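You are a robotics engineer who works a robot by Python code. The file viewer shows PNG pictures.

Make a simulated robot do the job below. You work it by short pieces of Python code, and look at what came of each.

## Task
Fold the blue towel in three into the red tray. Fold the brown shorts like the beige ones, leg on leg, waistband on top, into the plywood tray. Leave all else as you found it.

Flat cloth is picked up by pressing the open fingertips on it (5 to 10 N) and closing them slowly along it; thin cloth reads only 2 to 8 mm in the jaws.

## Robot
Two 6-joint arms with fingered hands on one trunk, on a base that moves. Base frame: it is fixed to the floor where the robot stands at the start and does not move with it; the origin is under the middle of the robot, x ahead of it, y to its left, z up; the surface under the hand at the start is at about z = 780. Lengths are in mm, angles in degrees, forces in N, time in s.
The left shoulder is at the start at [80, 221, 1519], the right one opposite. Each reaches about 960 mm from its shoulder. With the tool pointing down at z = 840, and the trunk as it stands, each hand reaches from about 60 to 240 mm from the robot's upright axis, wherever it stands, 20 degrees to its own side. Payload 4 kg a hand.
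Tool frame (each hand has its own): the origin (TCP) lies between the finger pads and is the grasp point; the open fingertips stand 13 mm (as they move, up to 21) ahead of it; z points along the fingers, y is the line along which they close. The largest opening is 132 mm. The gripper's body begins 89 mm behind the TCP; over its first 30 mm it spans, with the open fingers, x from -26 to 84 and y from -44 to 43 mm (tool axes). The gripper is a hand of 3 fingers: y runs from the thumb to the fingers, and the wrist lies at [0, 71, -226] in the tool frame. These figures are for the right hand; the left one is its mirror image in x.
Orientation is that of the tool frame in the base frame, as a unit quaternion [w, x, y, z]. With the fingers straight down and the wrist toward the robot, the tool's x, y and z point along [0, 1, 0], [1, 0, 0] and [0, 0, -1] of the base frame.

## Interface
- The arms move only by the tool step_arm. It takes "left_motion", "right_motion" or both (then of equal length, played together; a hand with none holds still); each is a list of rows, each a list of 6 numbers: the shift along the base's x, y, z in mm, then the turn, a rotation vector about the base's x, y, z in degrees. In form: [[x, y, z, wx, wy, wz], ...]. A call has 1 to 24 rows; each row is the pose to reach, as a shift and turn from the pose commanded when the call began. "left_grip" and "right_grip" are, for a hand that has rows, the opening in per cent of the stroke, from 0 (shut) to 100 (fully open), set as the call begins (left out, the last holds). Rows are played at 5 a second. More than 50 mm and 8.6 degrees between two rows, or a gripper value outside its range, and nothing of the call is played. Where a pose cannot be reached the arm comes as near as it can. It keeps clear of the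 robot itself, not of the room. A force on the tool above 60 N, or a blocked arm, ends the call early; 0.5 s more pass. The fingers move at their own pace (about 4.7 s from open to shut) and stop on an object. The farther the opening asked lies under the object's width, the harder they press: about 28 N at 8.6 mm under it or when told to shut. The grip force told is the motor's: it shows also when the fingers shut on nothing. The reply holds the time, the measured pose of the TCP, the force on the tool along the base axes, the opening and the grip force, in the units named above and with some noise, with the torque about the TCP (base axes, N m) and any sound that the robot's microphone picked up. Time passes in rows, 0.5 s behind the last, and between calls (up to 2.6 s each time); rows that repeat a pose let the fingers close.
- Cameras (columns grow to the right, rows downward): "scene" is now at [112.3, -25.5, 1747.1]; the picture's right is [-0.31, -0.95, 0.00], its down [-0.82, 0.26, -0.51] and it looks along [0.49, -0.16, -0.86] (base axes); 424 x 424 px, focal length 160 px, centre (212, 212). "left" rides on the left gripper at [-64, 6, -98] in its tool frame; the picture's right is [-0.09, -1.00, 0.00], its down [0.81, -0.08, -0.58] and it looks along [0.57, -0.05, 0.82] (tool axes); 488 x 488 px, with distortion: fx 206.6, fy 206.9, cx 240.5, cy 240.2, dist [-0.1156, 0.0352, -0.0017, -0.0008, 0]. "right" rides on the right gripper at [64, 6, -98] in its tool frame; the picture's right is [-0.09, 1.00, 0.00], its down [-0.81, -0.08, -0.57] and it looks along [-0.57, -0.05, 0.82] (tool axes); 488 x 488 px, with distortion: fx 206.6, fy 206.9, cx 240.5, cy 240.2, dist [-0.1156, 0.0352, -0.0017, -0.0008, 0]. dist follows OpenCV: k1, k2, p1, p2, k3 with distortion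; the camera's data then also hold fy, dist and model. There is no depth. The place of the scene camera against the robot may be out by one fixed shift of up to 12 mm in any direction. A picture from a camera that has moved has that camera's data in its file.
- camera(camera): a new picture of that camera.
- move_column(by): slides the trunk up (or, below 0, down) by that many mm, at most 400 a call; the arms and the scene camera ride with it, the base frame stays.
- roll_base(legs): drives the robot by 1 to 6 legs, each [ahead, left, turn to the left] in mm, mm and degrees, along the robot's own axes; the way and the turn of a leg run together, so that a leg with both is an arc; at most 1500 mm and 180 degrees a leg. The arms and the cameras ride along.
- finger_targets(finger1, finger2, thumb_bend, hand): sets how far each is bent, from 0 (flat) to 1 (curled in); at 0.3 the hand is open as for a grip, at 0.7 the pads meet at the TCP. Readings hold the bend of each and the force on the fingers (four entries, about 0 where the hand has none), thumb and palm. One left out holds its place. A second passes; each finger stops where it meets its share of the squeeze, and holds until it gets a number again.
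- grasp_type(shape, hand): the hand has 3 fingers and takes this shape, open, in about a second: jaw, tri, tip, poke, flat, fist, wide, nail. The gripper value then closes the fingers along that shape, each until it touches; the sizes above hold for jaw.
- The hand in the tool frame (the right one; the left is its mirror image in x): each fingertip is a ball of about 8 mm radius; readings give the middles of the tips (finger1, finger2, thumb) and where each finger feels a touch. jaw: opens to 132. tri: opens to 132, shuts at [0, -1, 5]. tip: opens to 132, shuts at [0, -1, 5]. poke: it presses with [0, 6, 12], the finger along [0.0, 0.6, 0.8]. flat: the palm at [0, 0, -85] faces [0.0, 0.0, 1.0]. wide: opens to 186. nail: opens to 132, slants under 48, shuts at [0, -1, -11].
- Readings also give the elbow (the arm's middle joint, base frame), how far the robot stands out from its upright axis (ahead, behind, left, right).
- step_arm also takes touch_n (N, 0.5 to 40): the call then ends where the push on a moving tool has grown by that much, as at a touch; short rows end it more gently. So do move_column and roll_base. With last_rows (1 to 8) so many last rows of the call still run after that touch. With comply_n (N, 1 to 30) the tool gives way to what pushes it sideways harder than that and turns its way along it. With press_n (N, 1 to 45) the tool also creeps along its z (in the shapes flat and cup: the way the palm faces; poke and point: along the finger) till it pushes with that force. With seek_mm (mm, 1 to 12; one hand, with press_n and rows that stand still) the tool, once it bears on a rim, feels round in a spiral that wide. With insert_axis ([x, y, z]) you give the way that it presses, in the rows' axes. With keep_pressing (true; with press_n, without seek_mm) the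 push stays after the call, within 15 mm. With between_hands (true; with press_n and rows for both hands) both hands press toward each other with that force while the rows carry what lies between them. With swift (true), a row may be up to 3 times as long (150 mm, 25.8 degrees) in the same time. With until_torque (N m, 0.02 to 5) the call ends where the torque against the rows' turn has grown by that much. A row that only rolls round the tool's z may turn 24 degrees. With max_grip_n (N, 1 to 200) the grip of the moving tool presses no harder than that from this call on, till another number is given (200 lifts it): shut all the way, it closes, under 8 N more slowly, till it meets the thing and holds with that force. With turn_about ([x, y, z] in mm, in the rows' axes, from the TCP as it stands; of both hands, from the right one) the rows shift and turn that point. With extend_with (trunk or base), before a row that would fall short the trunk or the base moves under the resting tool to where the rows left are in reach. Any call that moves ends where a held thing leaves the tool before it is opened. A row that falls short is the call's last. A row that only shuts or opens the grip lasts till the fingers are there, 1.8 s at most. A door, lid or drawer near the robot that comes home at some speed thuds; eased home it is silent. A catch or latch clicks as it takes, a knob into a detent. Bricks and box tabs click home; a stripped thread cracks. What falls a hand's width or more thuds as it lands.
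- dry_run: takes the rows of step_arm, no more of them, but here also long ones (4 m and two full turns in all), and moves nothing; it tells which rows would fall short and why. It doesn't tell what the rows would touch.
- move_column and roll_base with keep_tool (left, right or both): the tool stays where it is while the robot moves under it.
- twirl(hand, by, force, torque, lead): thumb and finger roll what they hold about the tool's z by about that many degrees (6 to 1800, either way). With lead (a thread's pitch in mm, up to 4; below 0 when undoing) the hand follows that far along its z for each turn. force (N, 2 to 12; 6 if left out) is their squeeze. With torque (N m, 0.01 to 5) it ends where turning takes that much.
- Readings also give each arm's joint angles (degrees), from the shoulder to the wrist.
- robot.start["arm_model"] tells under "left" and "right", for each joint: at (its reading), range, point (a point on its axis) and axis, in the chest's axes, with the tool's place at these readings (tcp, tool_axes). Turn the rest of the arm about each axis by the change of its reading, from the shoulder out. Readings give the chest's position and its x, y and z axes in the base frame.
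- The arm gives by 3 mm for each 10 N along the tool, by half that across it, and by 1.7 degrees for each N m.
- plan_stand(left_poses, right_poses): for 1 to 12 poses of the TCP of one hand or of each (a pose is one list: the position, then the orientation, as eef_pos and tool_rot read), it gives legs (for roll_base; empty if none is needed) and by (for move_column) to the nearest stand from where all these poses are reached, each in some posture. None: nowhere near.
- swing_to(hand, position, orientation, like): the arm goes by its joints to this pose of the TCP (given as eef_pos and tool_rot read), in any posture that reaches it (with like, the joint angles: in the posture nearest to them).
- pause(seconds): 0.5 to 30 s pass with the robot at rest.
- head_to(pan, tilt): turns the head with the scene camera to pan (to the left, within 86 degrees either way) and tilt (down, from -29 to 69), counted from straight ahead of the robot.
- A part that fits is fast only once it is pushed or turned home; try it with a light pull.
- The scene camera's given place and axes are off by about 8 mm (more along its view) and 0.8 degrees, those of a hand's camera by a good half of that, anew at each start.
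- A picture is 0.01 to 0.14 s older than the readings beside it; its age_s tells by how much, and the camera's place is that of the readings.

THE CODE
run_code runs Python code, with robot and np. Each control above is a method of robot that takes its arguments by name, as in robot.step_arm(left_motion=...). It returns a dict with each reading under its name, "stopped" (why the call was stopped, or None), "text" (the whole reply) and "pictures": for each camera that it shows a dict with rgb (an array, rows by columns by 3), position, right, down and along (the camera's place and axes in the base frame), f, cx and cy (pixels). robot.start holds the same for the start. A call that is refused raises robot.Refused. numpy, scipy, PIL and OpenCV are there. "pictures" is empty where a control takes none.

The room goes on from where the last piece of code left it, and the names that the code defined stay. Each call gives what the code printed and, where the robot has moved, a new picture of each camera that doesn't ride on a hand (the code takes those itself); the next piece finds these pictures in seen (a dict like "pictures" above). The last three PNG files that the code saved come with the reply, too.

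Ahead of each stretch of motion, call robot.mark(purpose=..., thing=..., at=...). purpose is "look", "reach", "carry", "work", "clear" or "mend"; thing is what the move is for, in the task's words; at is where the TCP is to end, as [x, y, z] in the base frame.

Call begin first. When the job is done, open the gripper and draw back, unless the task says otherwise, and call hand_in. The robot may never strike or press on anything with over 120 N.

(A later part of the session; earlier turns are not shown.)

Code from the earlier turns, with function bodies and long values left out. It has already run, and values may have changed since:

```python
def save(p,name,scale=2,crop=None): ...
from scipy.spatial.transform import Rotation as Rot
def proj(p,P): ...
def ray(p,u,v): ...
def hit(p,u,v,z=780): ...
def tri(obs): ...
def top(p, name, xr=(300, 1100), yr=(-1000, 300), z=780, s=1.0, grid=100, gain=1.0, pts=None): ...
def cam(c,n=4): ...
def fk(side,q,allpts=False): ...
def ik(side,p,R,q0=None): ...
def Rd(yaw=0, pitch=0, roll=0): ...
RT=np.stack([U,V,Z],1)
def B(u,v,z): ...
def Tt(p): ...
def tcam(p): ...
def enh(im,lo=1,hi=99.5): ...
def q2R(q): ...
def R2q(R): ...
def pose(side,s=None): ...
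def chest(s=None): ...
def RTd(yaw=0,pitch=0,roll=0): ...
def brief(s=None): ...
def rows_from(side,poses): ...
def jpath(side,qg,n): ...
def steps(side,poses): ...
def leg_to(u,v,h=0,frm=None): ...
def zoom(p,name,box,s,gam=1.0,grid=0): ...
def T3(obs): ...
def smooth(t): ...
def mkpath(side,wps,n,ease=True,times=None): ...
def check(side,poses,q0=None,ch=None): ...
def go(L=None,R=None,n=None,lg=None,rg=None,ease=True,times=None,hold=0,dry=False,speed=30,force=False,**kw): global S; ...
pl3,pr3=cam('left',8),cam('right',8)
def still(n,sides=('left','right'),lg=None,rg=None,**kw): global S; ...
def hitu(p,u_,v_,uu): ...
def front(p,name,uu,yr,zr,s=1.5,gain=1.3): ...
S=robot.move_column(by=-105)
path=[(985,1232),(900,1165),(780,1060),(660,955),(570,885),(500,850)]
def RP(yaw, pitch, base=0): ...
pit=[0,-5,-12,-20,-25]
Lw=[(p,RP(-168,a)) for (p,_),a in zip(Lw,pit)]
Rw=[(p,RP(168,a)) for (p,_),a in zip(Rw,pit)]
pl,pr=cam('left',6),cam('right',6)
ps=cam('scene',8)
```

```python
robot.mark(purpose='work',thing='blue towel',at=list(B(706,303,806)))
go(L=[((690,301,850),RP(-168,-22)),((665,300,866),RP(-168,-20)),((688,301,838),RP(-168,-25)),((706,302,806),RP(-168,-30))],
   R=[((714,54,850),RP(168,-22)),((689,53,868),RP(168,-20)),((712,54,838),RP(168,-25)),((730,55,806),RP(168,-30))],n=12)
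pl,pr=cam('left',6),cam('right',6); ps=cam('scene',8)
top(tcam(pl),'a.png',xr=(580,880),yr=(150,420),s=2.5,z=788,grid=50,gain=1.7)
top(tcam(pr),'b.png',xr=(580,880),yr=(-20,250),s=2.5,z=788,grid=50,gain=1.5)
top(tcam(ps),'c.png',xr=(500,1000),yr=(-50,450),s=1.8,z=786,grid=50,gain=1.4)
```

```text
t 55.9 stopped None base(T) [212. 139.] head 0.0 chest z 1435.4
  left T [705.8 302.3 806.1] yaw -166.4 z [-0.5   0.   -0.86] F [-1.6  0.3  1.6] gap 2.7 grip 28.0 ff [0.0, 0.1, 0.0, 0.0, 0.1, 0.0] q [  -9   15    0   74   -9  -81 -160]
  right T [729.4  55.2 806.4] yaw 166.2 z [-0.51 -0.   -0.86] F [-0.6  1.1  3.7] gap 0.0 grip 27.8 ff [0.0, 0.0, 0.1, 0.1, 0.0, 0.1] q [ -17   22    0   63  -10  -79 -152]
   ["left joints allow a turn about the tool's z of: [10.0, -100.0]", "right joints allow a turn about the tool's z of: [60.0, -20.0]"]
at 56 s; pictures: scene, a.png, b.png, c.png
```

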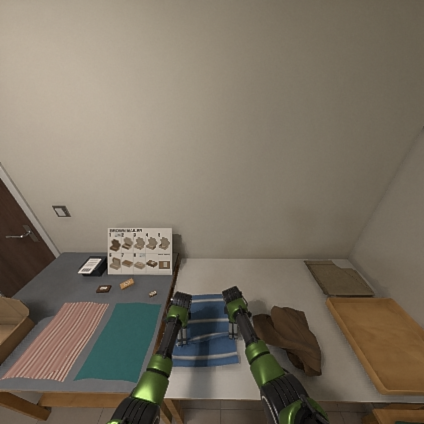

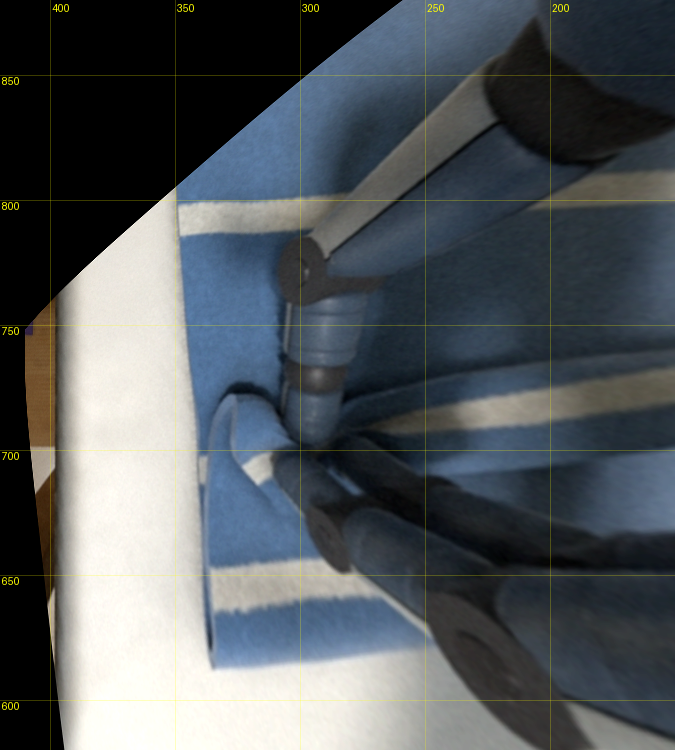

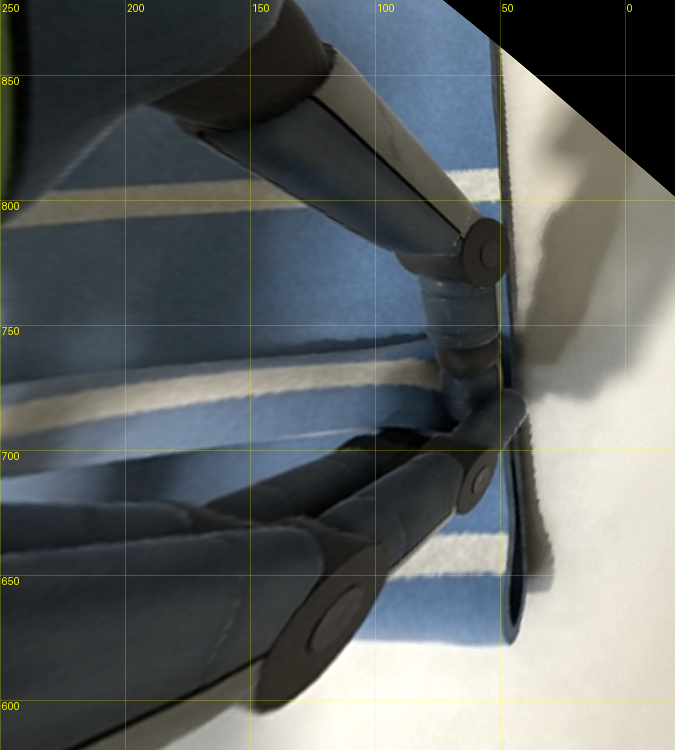

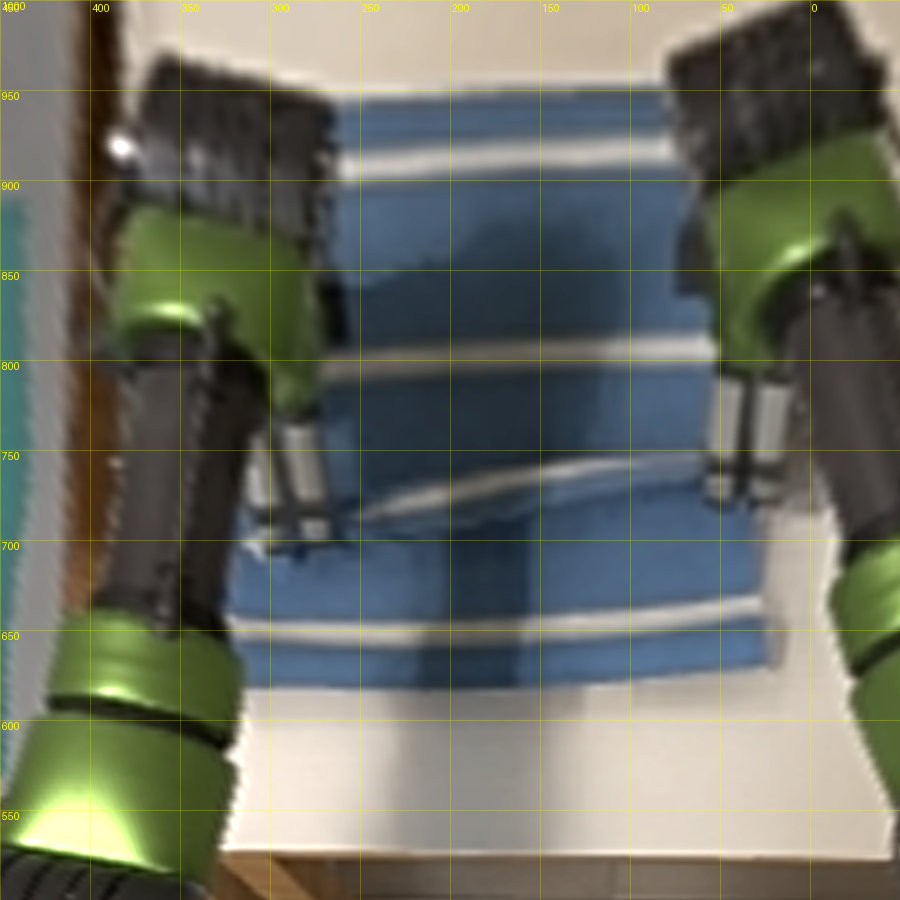

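```python
robot.mark(purpose='work',thing='blue towel',at=list(B(724,303,815)))
go(L=[((722,303,818),RP(-168,-40))],R=[((746,56,818),RP(168,-40))],n=4)
robot.mark(purpose='clear',thing='blue towel',at=list(B(790,306,812)))
go(L=[((730,303,818),RP(-168,-38))],R=[((754,56,818),RP(168,-38))],n=5,lg=20,rg=20,ease=False)
pl,pr=cam('left',4),cam('right',4); ps=cam('scene',6)
save(pl,'a.png',1.8); save(pr,'b.png',1.8)
top(tcam(ps),'c.png',xr=(500,1000),yr=(-50,450),s=1.8,z=786,grid=50,gain=1.4)
```

```text
t 58.2 stopped None base(T) [212. 139.] head 0.0 chest z 1435.3
  left T [722.2 302.7 817.6] yaw -164.6 z [-0.64  0.   -0.77] F [-1.1  0.5 -1.4] gap 2.7 grip 27.8 ff [0.0, 0.0, 0.0, 0.0, 0.0, 0.0] q [  -8   24    0   60   -8  -86 -162]
  right T [746.2  55.4 817.8] yaw 164.2 z [-0.64  0.   -0.77] F [0.1 0.2 2.6] gap 0.0 grip 27.9 ff [0.0, 0.1, 0.0, 0.0, 0.0, 0.0] q [ -15   33    0   45   -7  -81 -154]
   ["left joints allow a turn about the tool's z of: [10.0, -60.0]", "right joints allow a turn about the tool's z of: [30.0, -10.0]"]
t 60.2 stopped None base(T) [212. 139.] head 0.0 chest z 1435.3
  left T [730.2 303.3 817.4] yaw -164.8 z [-0.62  0.   -0.79] F [-1.6  1.1 -1.5] gap 26.9 grip 0.1 ff [0.0, 0.0, 0.0, 0.0, 0.0, 0.1] q [  -8   24    0   60   -8  -84 -162]
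  right T [753.9  56.6 817.7] yaw 164.6 z [-0.62  0.   -0.78] F [-0.6  0.1  3. ] gap 26.1 grip 0.0 ff [0.0, 0.1, 0.0, 0.1, 0.0, 0.0] q [ -16   34    0   45   -8  -80 -154]
   ["left joints allow a turn about the tool's z of: [10.0, -60.0]", "right joints allow a turn about the tool's z of: [30.0, -10.0]"]
at 60 s; pictures: scene, a.png, b.png, c.png
```

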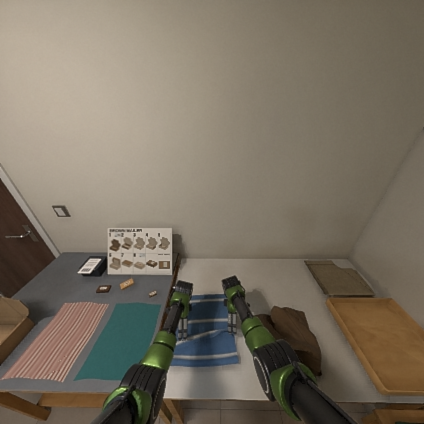

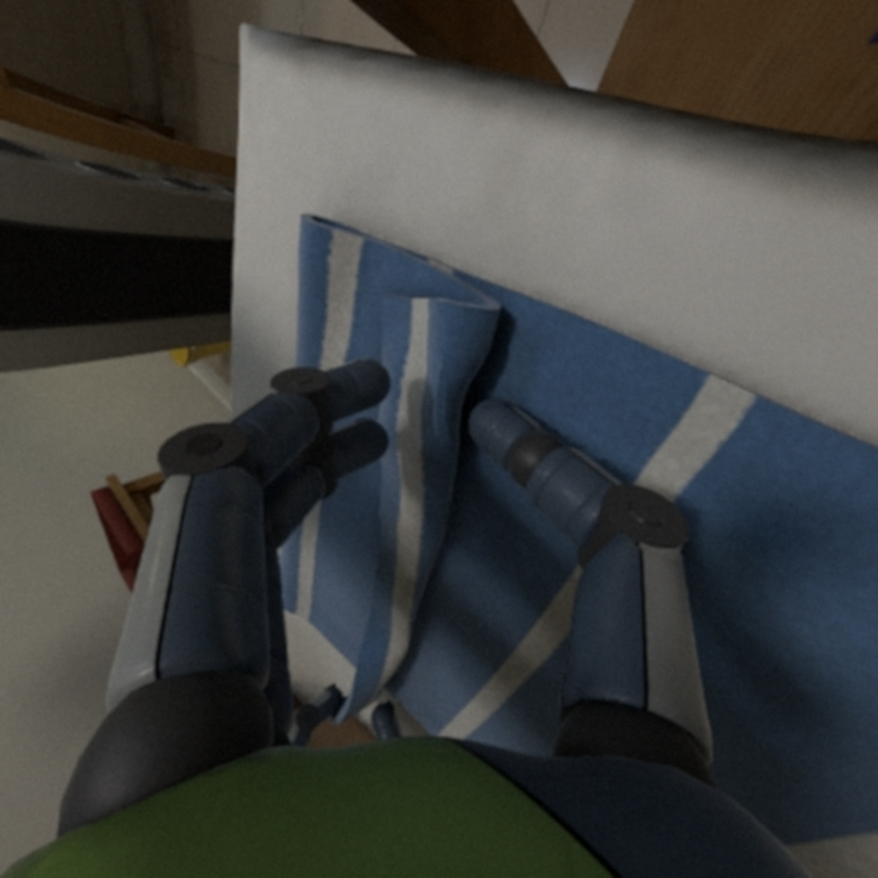

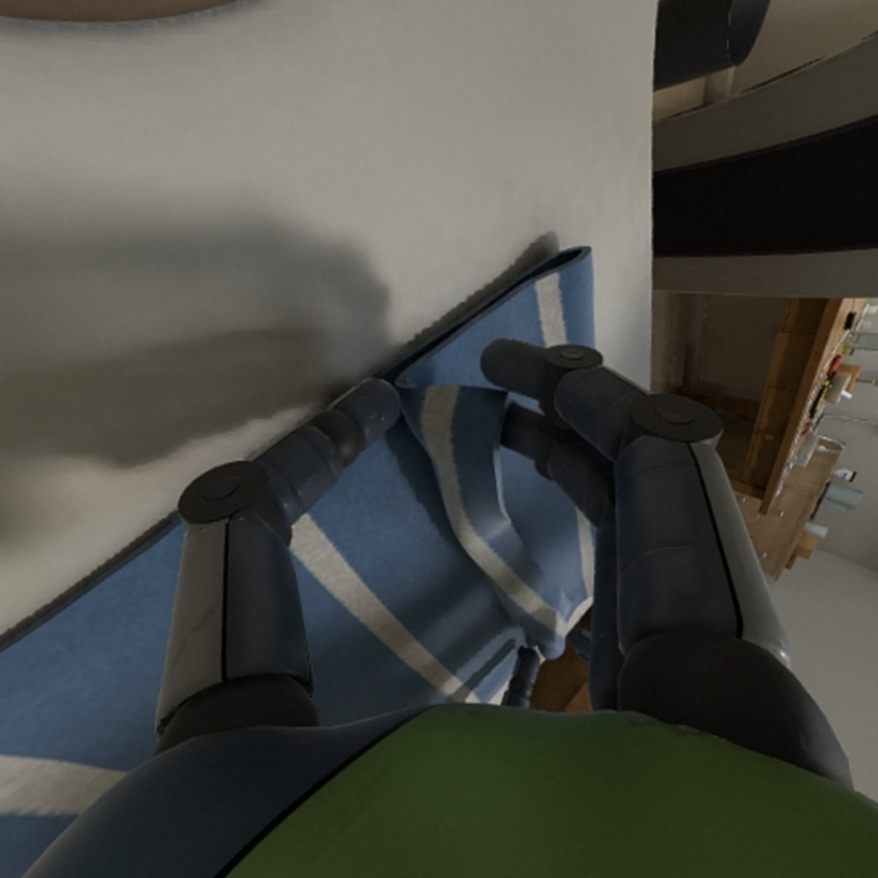

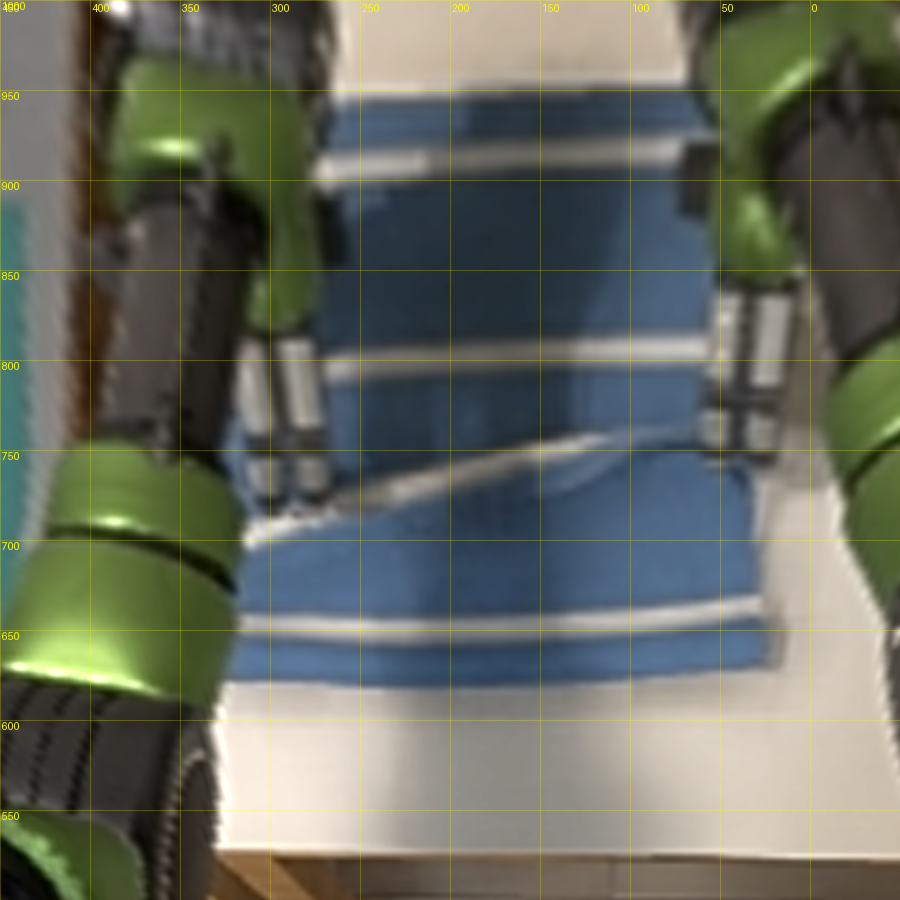

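```python
pl6,pr6=cam('left',8),cam('right',8)
top(tcam(pl6),'a.png',xr=(600,800),yr=(170,380),s=4,z=797,grid=20,gain=1.8)
top(tcam(pr6),'b.png',xr=(620,820),yr=(10,220),s=4,z=805,grid=20,gain=1.6)
for sd in ('left','right'):
    p,R=pose(sd); print([Tt(p+R@np.array(t)).round() for t in S[sd+'_fingertips']])
print(T3([(pl6,381/1.8,292/1.8),(pr6,563/1.8,655/1.8)]))
```

```text
[array([708., 310., 828.]), array([712., 287., 825.]), array([745., 308., 801.])]
[array([733.,  49., 828.]), array([736.,  74., 826.]), array([768.,  51., 801.])]
(array([705.5, 332.5, 812.8]), array([15.8,  5.9]))
at 60 s; pictures: a.png, b.png
```

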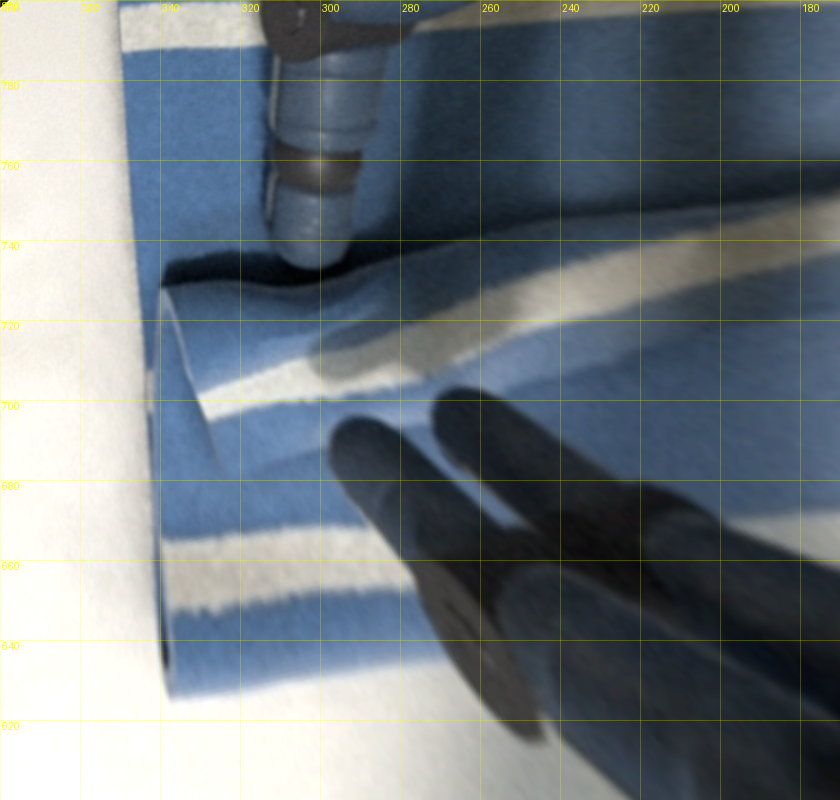

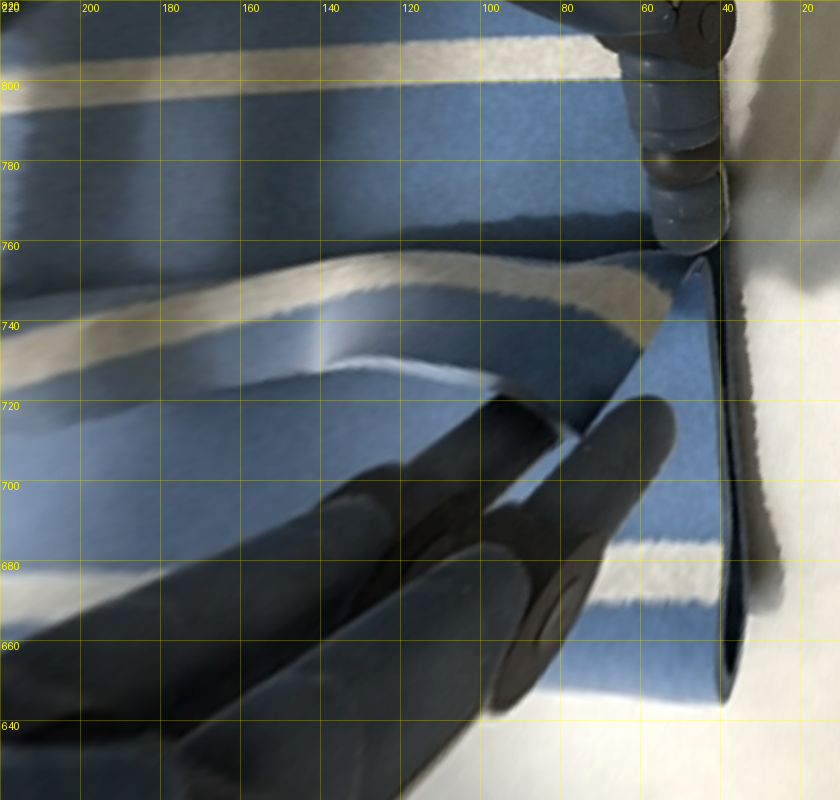

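```python
robot.mark(purpose='work',thing='blue towel',at=list(B(800,75,808)))
go(L=[((745,306,835),RP(-168,-30)),((800,335,890),RP(-168,-5))],R=[((770,60,812),RP(168,-20)),((798,78,808),RP(168,-3))],n=9)
pl,pr=cam('left',4),cam('right',4); ps=cam('scene',6)
save(pl,'a.png',1.8); save(pr,'b.png',1.8)
top(tcam(ps),'c.png',xr=(500,1000),yr=(-50,450),s=1.8,z=786,grid=50,gain=1.4)
```

```text
t 62.5 stopped None base(T) [212. 139.] head 0.0 chest z 1435.3
  left T [799.6 334.9 891.2] yaw -167.9 z [-0.09 -0.01 -1.  ] F [ 0.  -0.1 -0.3] gap 26.9 grip 0.0 ff [0.0, 0.0, 0.0, 0.0, 0.0, 0.0] q [  -5   12    0   92  -11  -71 -163]
  right T [797.5  77.4 808.6] yaw 168.2 z [-0.05 -0.   -1.  ] F [-0.6  0.4  1.4] gap 26.1 grip 0.0 ff [0.0, 0.0, 0.0, 0.0, 0.0, 0.1] q [ -21   16    0   73  -23  -58 -140]
   ["left joints allow a turn about the tool's z of: [0.0, -90.0]", "right joints allow a turn about the tool's z of: [110.0, -20.0]"]
at 62 s; pictures: scene, a.png, b.png, c.png
```

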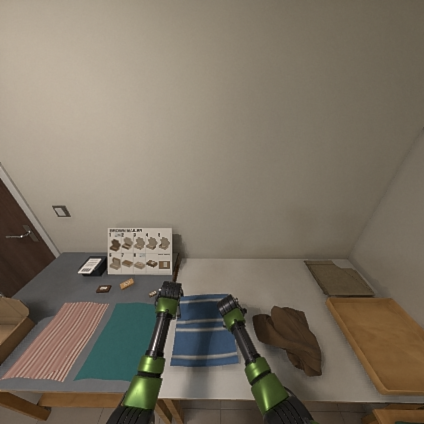

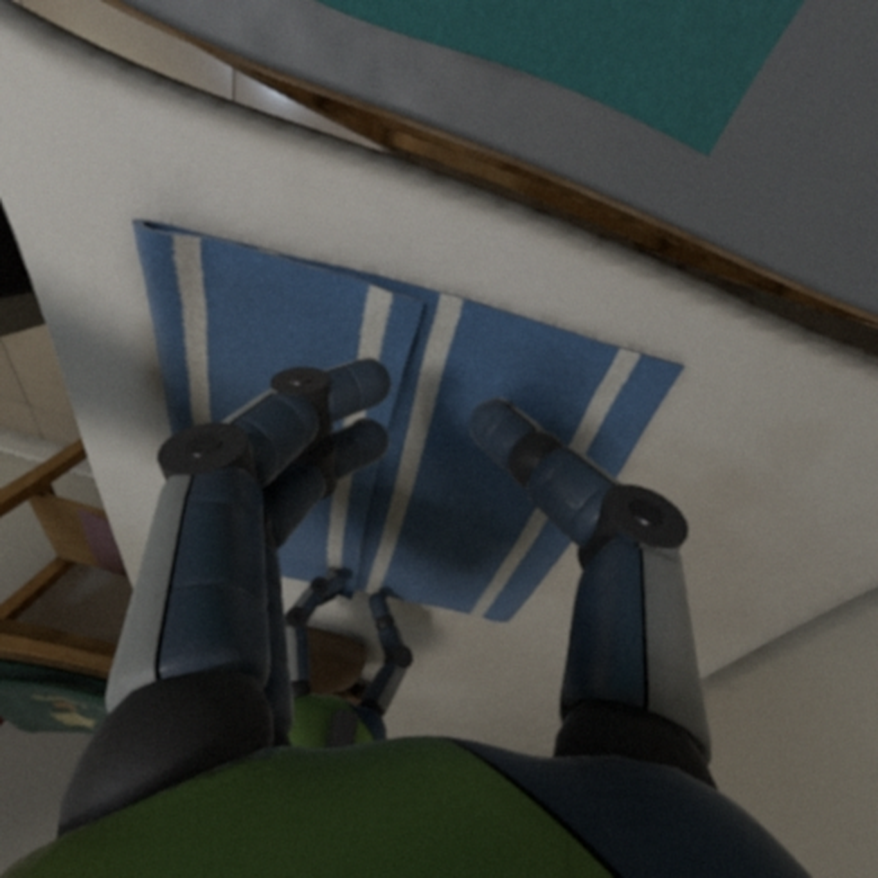

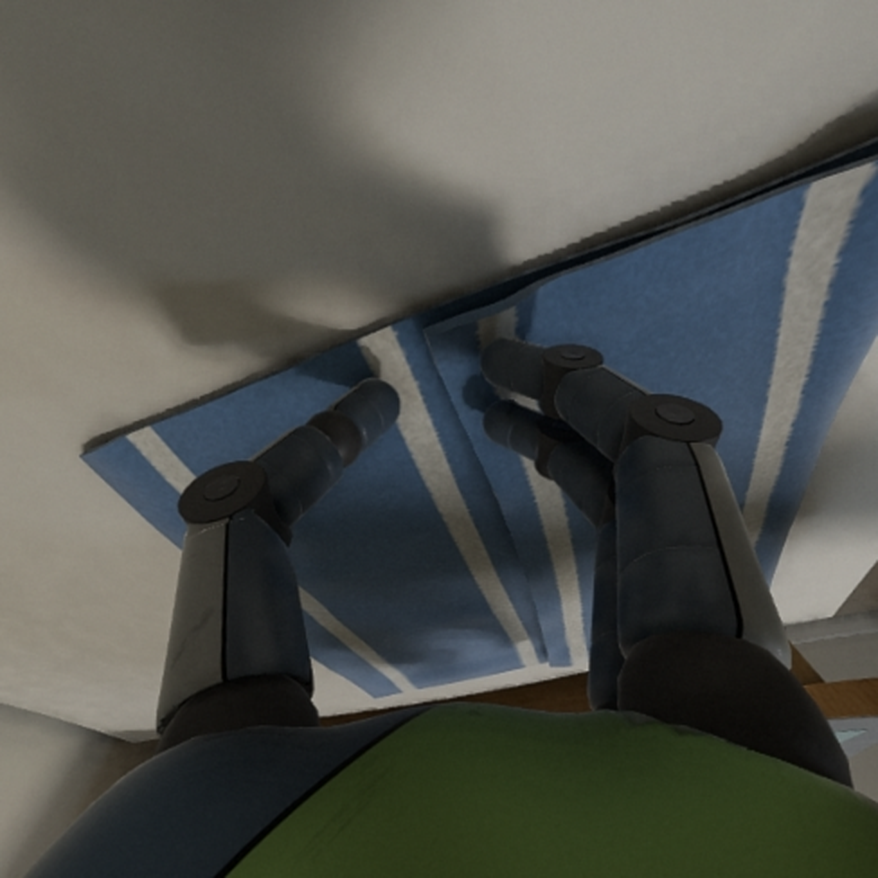

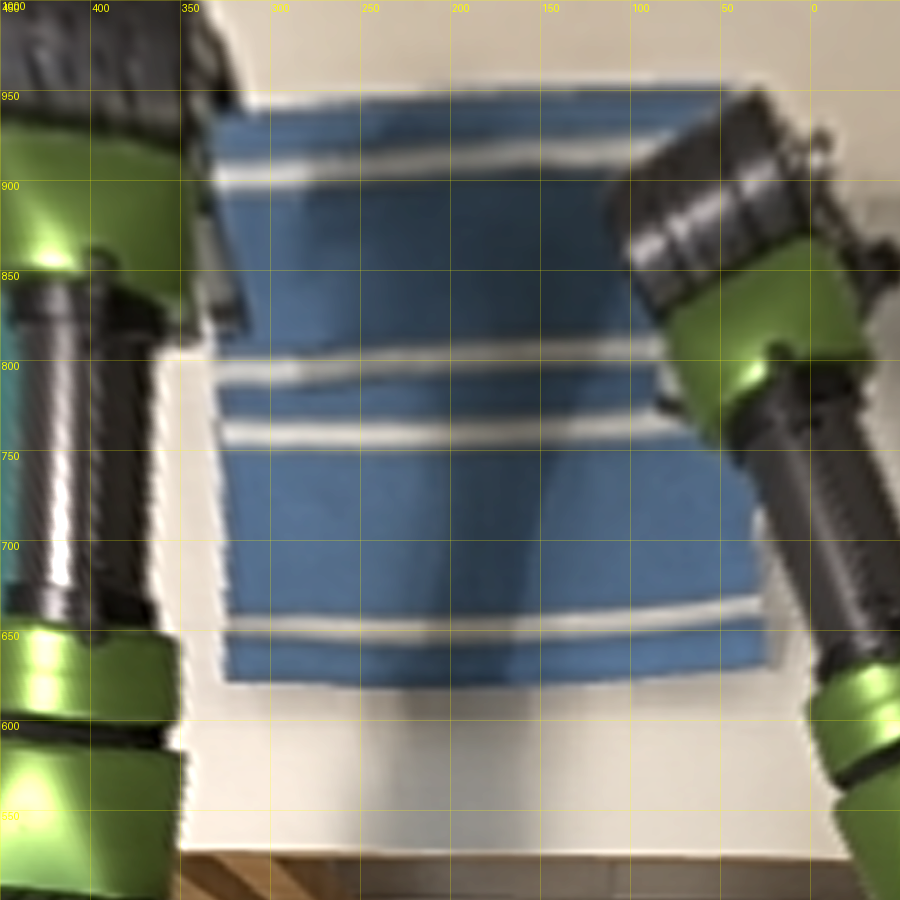

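```python
def H(p,a,b,z=785,s=1.0): return Tt(hit(p,(a+.5)/s-.5,(b+.5)/s-.5,z)).round(1)
print('farL',H(pl,684,365,785,1.8),'farR',H(pr,82,456,785,1.8),H(pl,508,621,785,1.8))
print('flapL',H(pl,424,302,788,1.8),'flapR',H(pr,423,330,788,1.8),'foldL',H(pl,135,220,789,1.8))
top(tcam(pl),'a.png',xr=(580,980),yr=(0,420),s=2.4,z=786,grid=50,gain=1.7)
for sd,(u,v) in (('left',(925,330)),('right',(940,80))):
  for cz in (1435,1390,1350):
    c,C=chest(); c=c.copy(); c[2]=cz
    print(sd,cz,[check(sd,[(B(u,v,797),RP(-168 if sd=='left' else 168,pt))],ch=(c,C))[0].round() for pt in (0,-10,10)])
```

```text
farL [937.  357.9 785. ] farR [947.4  59.9 785. ] [955.1  66.7 785. ]
flapL [783.2 341.3 788. ] flapR [793.   55.2 788. ] foldL [621.8 336.8 789. ]
left 1435 [array([0.]), array([9.]), array([0.])]
left 1390 [array([0.]), array([0.]), array([0.])]
left 1350 [array([0.]), array([0.]), array([0.])]
right 1435 [array([13.]), array([36.]), array([0.])]
right 1390 [array([0.]), array([16.]), array([0.])]
right 1350 [array([0.]), array([0.]), array([0.])]
at 62 s; pictures: a.png
```

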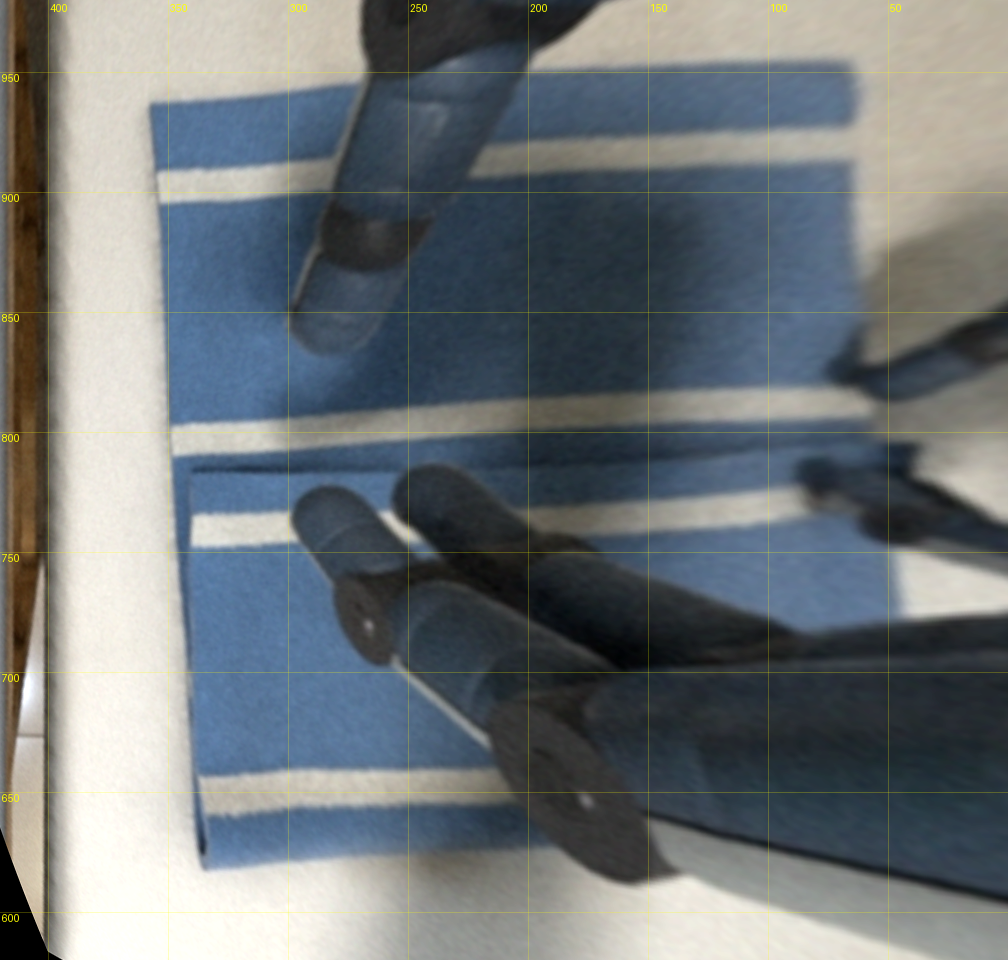

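```python
robot.mark(purpose='reach',thing='blue towel',at=list(B(921,333,797)))
go(L=[((922,333,875),RP(-170,0))],R=[((835,80,850),None),((934,86,875),RP(172,0))],lg=27,rg=27,n=7)
S=robot.move_column(by=-72); brief()
pl,pr=cam('left',4),cam('right',4)
def tips(sd):
    p,R=pose(sd); return [Tt(p+R@np.array(t)) for t in S[sd+'_fingertips']]
top(tcam(pl),'a.png',xr=(840,1000),yr=(260,420),s=4,z=785,grid=20,gain=1.7,pts=tips('left'))
top(tcam(pr),'b.png',xr=(850,1010),yr=(0,160),s=4,z=785,grid=20,gain=1.5,pts=tips('right'))
```

```text
t 64.4 stopped None base(T) [212. 139.] head 0.0 chest z 1435.3
  left T [922.1 332.8 874.8] yaw -169.9 z [ 0.  0. -1.] F [ 0.2 -0.4  0.3] gap 35.5 grip 0.1 ff [0.0, 0.0, 0.0, 0.0, 0.0, 0.0] q [  -4   29    0   63  -12  -54 -162]
  right T [934.4  86.6 874.9] yaw 172.2 z [ 0.    0.01 -1.  ] F [-0.6 -0.  -0.1] gap 34.3 grip 0.2 ff [0.0, 0.0, 0.0, 0.1, 0.0, 0.0] q [ -17   37    0   50  -20  -51 -147]
   ["left joints allow a turn about the tool's z of: [0.0, -80.0]", "right joints allow a turn about the tool's z of: [40.0, -10.0]"]
t 65.8 stopped None base(T) [212. 139.] head 0.0 chest z 1362.0
  left T [921.6 333.  803.3] yaw -169.9 z [ 0.  0. -1.] F [0.2 0.1 0.1] gap 35.5 grip 0.0 ff [0.0, 0.0, 0.1, 0.0, 0.0, 0.1] q [  -4   29    0   64  -12  -54 -162]
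  right T [934.7  86.6 802.9] yaw 172.2 z [ 0.  0. -1.] F [ 0.1 -0.1  0.7] gap 34.3 grip 0.2 ff [0.0, 0.1, 0.0, 0.0, 0.0, 0.0] q [ -17   37    0   50  -20  -51 -147]
at 66 s; pictures: scene, a.png, b.png
```

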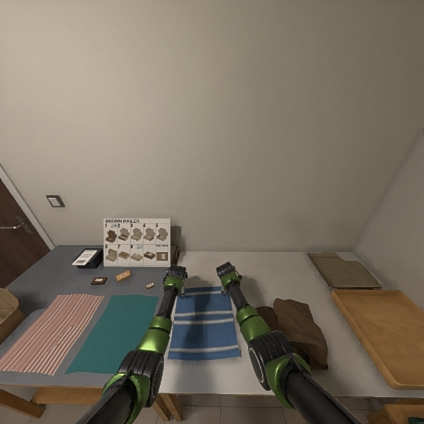

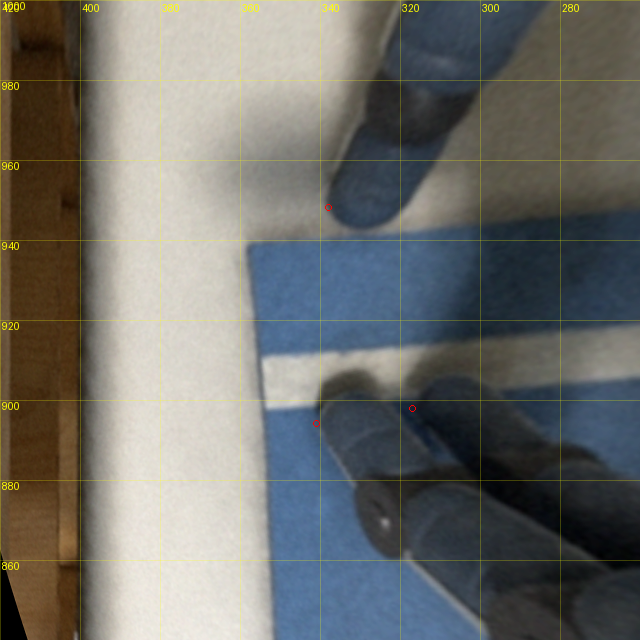

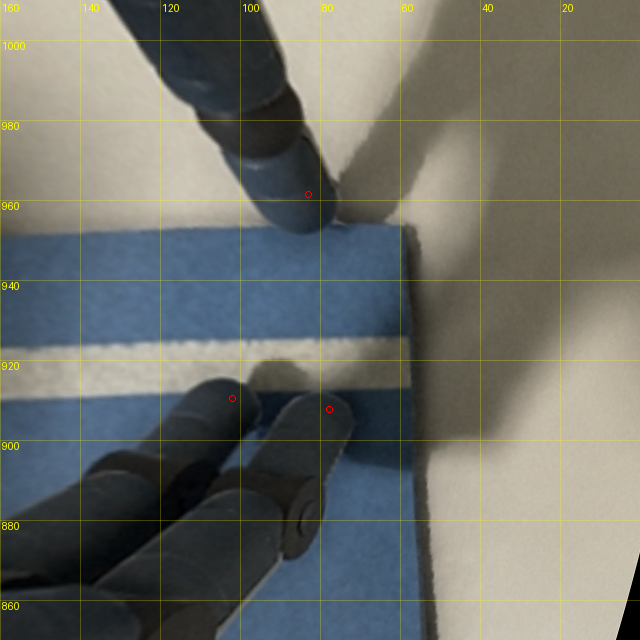

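```python
def rel(d,n,hold=0):
    d=B(*d); return [list(np.r_[d*(i+1)/n,0,0,0]) for i in range(n)]+[list(np.r_[d,0,0,0])]*hold
robot.mark(purpose='work',thing='blue towel',at=list(B(906,333,796)))
S=robot.step_arm(left_motion=rel((2,0,-5),2,2),right_motion=rel((2,0,-5),2,2),press_n=6); brief()
S=robot.step_arm(left_motion=rel((-17,-3,0),6,2),right_motion=rel((-17,2,0),6,2),left_grip=0,right_grip=0,press_n=6); brief()
pl,pr=cam('left',4),cam('right',4); save(pl,'a.png',1.8); save(pr,'b.png',1.8)
```

```text
t 67.0 stopped None base(T) [212. 139.] head 0.0 chest z 1362.3
  left T [923.7 333.  796.3] yaw -169.9 z [-0.  0. -1.] F [-1.5 -0.6  7.2] gap 36.7 grip 0.0 ff [0.1, 0.0, 0.0, 0.0, 0.0, 0.0] q [  -4   30    0   60  -12  -52 -162]
  right T [936.4  86.4 796.5] yaw 172.2 z [ 0.  0. -1.] F [-1.7  0.4  6.7] gap 35.9 grip 0.1 ff [0.0, 0.0, 0.1, 0.0, 0.0, 0.0] q [ -17   38    0   46  -21  -49 -147]
   ["left joints allow a turn about the tool's z of: [0.0, -70.0]", "right joints allow a turn about the tool's z of: [40.0, -10.0]"]
t 69.2 stopped None base(T) [212. 139.] head 0.0 chest z 1362.3
  left T [906.9 329.7 797.4] yaw -169.9 z [ 0.  0. -1.] F [-0.9 -0.7  6.5] gap 0.0 grip 24.3 ff [0.0, 0.0, 0.0, 0.1, 0.1, 0.0] q [  -5   27    0   66  -12  -54 -162]
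  right T [919.2  88.8 796.5] yaw 172.0 z [ 0.  0. -1.] F [-1.8  1.4  6.6] gap 0.0 grip 28.2 ff [0.0, 0.1, 0.1, 0.1, 0.0, 0.0] q [ -18   35    0   53  -20  -52 -147]
   ["left joints allow a turn about the tool's z of: [0.0, -90.0]", "right joints allow a turn about the tool's z of: [50.0, -10.0]"]
at 69 s; pictures: scene, a.png, b.png
```

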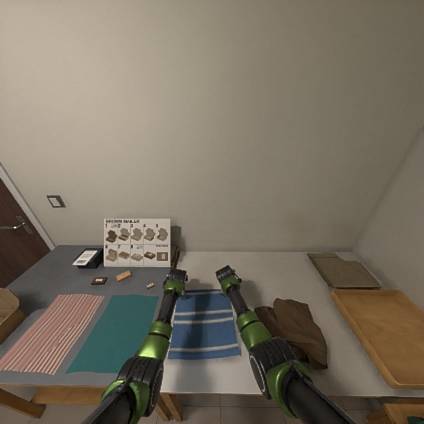

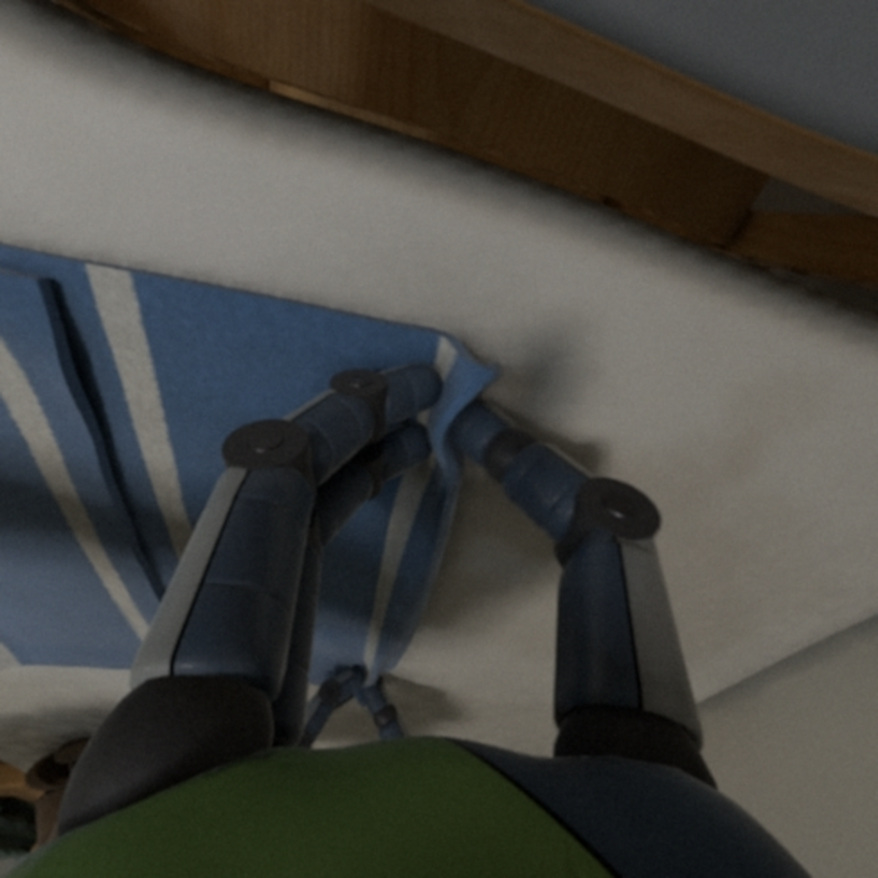

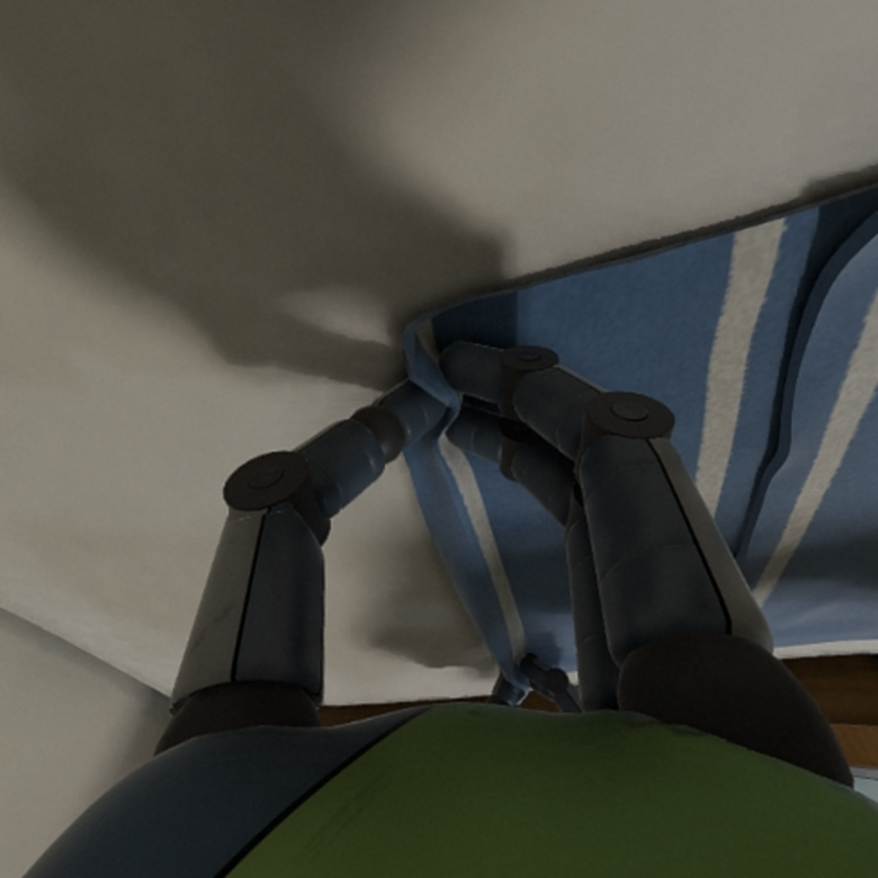

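```python
robot.mark(purpose='work',thing='blue towel',at=list(B(678,314,816)))
Lp=[(884,328,843),(822,324,878),(760,320,872),(710,316,843),(680,314,817)]
Rp=[(896,87,843),(834,83,878),(771,79,872),(721,75,843),(690,73,817)]
pit=[3,12,22,32,38]
Lw=[(p,RP(-170,a)) for p,a in zip(Lp,pit)]; Rw=[(p,RP(171,a)) for p,a in zip(Rp,pit)]
for sd,w in (('left',Lw),('right',Rw)):
    e,q=check(sd,mkpath(sd,w,16)); print(e.max(),q[::5].round())
go(L=Lw,R=Rw,n=17)
pl,pr=cam('left',4),cam('right',4); ps=cam('scene',6)
top(tcam(pl),'a.png',xr=(580,880),yr=(150,420),s=2.5,z=790,grid=50,gain=1.7)
top(tcam(pr),'b.png',xr=(580,880),yr=(-20,250),s=2.5,z=790,grid=50,gain=1.5)
top(tcam(ps),'c.png',xr=(500,1000),yr=(-50,450),s=1.8,z=788,grid=50,gain=1.4)
```

```text
1.228001659008739e-11 [[  -5.   27.    0.   68.  -12.  -55. -162.]
 [  -6.   13.    0.   96.  -12.  -62. -162.]
 [ -11.  -12.    0.  117.  -24.  -43. -150.]
 [ -17.  -26.    0.  113.  -67.  -25. -103.]]
4.026327927817037e-12 [[ -18.   34.    0.   55.  -20.  -53. -147.]
 [ -21.   19.    0.   87.  -23.  -64. -148.]
 [ -29.   -5.    0.  110.  -41.  -53. -131.]
 [ -38.  -17.    0.  107.  -73.  -45.  -96.]]
t 73.5 stopped None base(T) [212. 139.] head 0.0 chest z 1362.2
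  left T [679.9 313.6 814.6] yaw -167.7 z [ 0.61  0.   -0.79] F [ 2.  -4.9  1.1] gap 0.8 grip 28.2 ff [0.0, 0.1, 0.0, 0.0, 0.0, 0.0] q [ -17  -27    0  113  -68  -25 -103]
  right T [690.5  73.2 815.8] yaw 168.5 z [ 0.62  0.   -0.78] F [-0.6  4.2  1.1] gap 1.2 grip 28.2 ff [0.1, 0.0, 0.1, 0.0, 0.0, 0.0] q [-39 -18   0 107 -74 -45 -95]
   ["left joints allow a turn about the tool's z of: [10.0, -320.0]", "right joints allow a turn about the tool's z of: [300.0, -30.0]"]
at 74 s; pictures: scene, a.png, b.png, c.png
```

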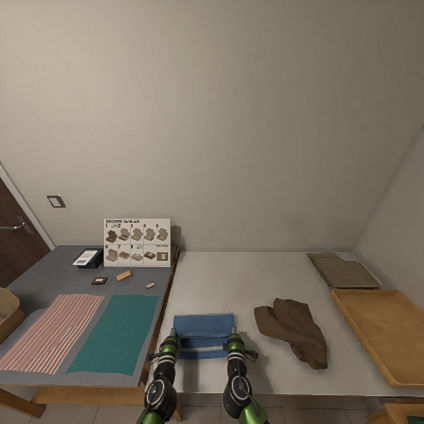

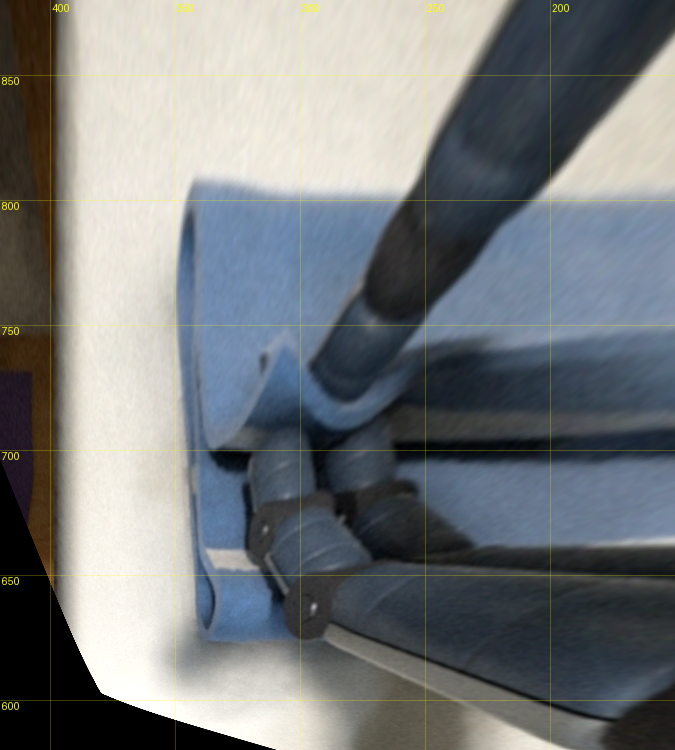

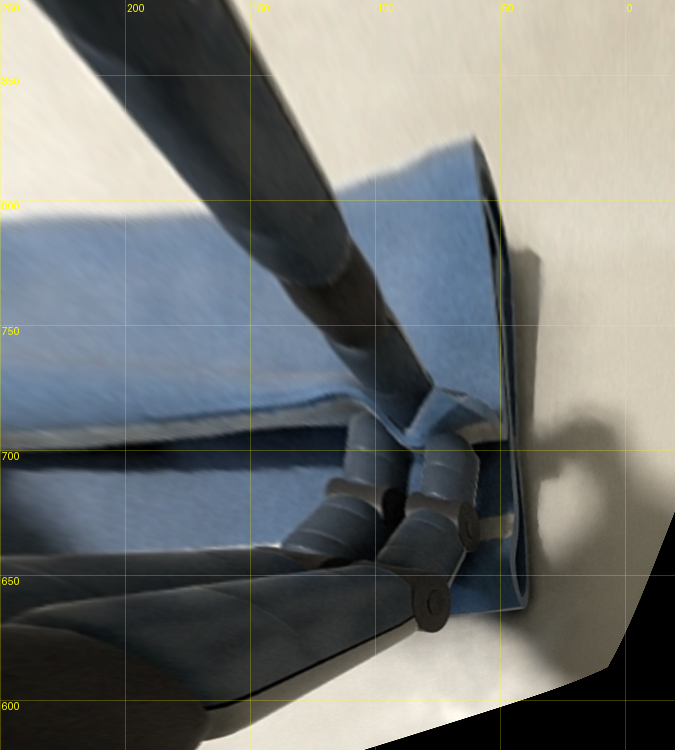

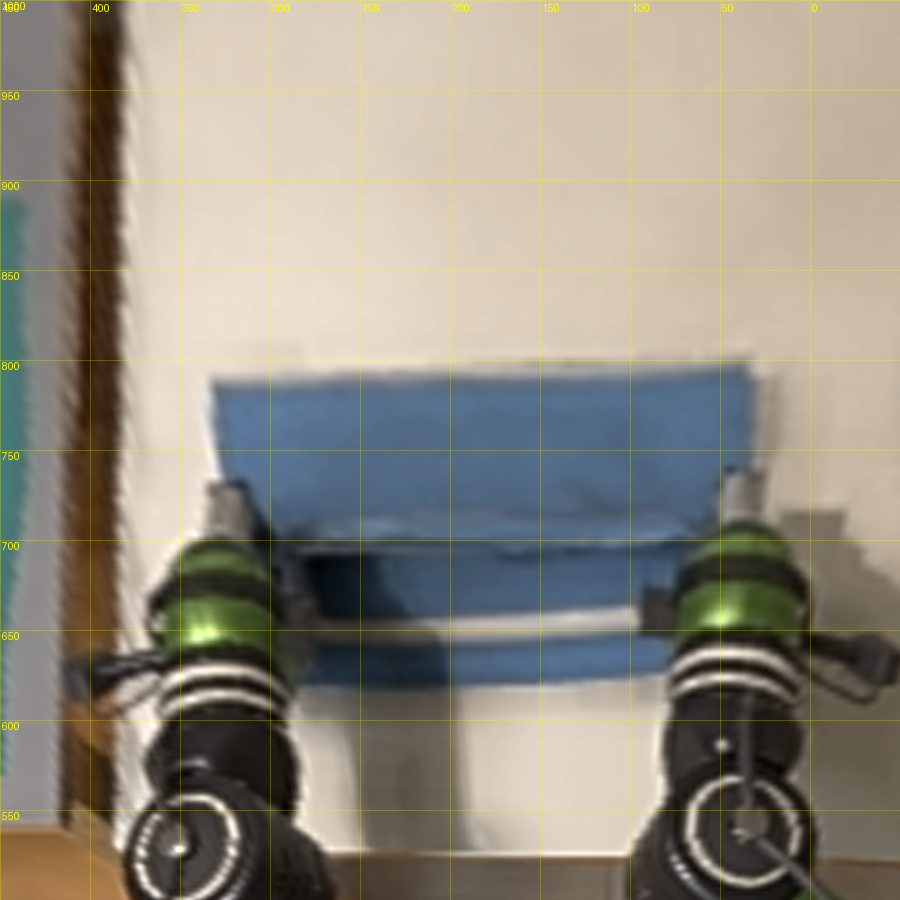

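```python
robot.mark(purpose='clear',thing='blue towel',at=list(B(630,314,850)))
go(L=[((674,312,819),RP(-170,36))],R=[((684,75,819),RP(171,36))],n=4,lg=18,rg=18,ease=False)
go(L=[((655,312,815),RP(-170,20)),((628,312,814),RP(-170,8)),((612,314,850),RP(-168,3))],R=[((665,75,815),RP(171,20)),((638,75,814),RP(171,8)),((622,73,850),RP(170,3))],n=10)
pl,pr=cam('left',4),cam('right',4); ps=cam('scene',6)
save(pl,'a.png',1.8); save(pr,'b.png',1.8)
top(tcam(ps),'c.png',xr=(500,1000),yr=(-50,450),s=1.8,z=790,grid=50,gain=1.4)
```

```text
t 74.9 stopped None base(T) [212. 139.] head 0.0 chest z 1362.2
  left T [674.1 312.5 817.4] yaw -167.6 z [ 0.59 -0.   -0.81] F [ 1.8 -1.7  0.7] gap 26.1 grip 0.1 ff [0.1, 0.0, 0.0, 0.0, 0.0, 0.0] q [ -17  -27    0  115  -62  -26 -108]
  right T [683.5  73.8 817.6] yaw 169.0 z [ 0.59 -0.   -0.81] F [-1.2  0.2  0.3] gap 23.4 grip 0.1 ff [0.0, 0.1, 0.1, 0.0, 0.0, 0.1] q [ -39  -18    0  109  -70  -47 -100]
   ["left joints allow a turn about the tool's z of: [10.0, -320.0]", "right joints allow a turn about the tool's z of: [300.0, -30.0]"]
t 77.8 stopped None base(T) [212. 139.] head 0.0 chest z 1362.2
  left T [611.6 313.8 850.5] yaw -167.9 z [ 0.05  0.01 -1.  ] F [ 0.4 -0.2  0.4] gap 25.7 grip 0.1 ff [0.1, 0.0, 0.1, 0.0, 0.0, 0.0] q [ -15  -19    0  128  -19  -70 -153]
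  right T [622.1  73.5 850.3] yaw 170.2 z [ 0.05 -0.   -1.  ] F [-0.3 -0.2  0.1] gap 24.2 grip 0.0 ff [0.0, 0.1, 0.0, 0.0, 0.0, 0.1] q [ -34  -11    0  122  -28  -78 -139]
   ["left joints allow a turn about the tool's z of: [10.0, -70.0]", "right joints allow a turn about the tool's z of: [60.0, -20.0]"]
at 78 s; pictures: scene, a.png, b.png, c.png
```

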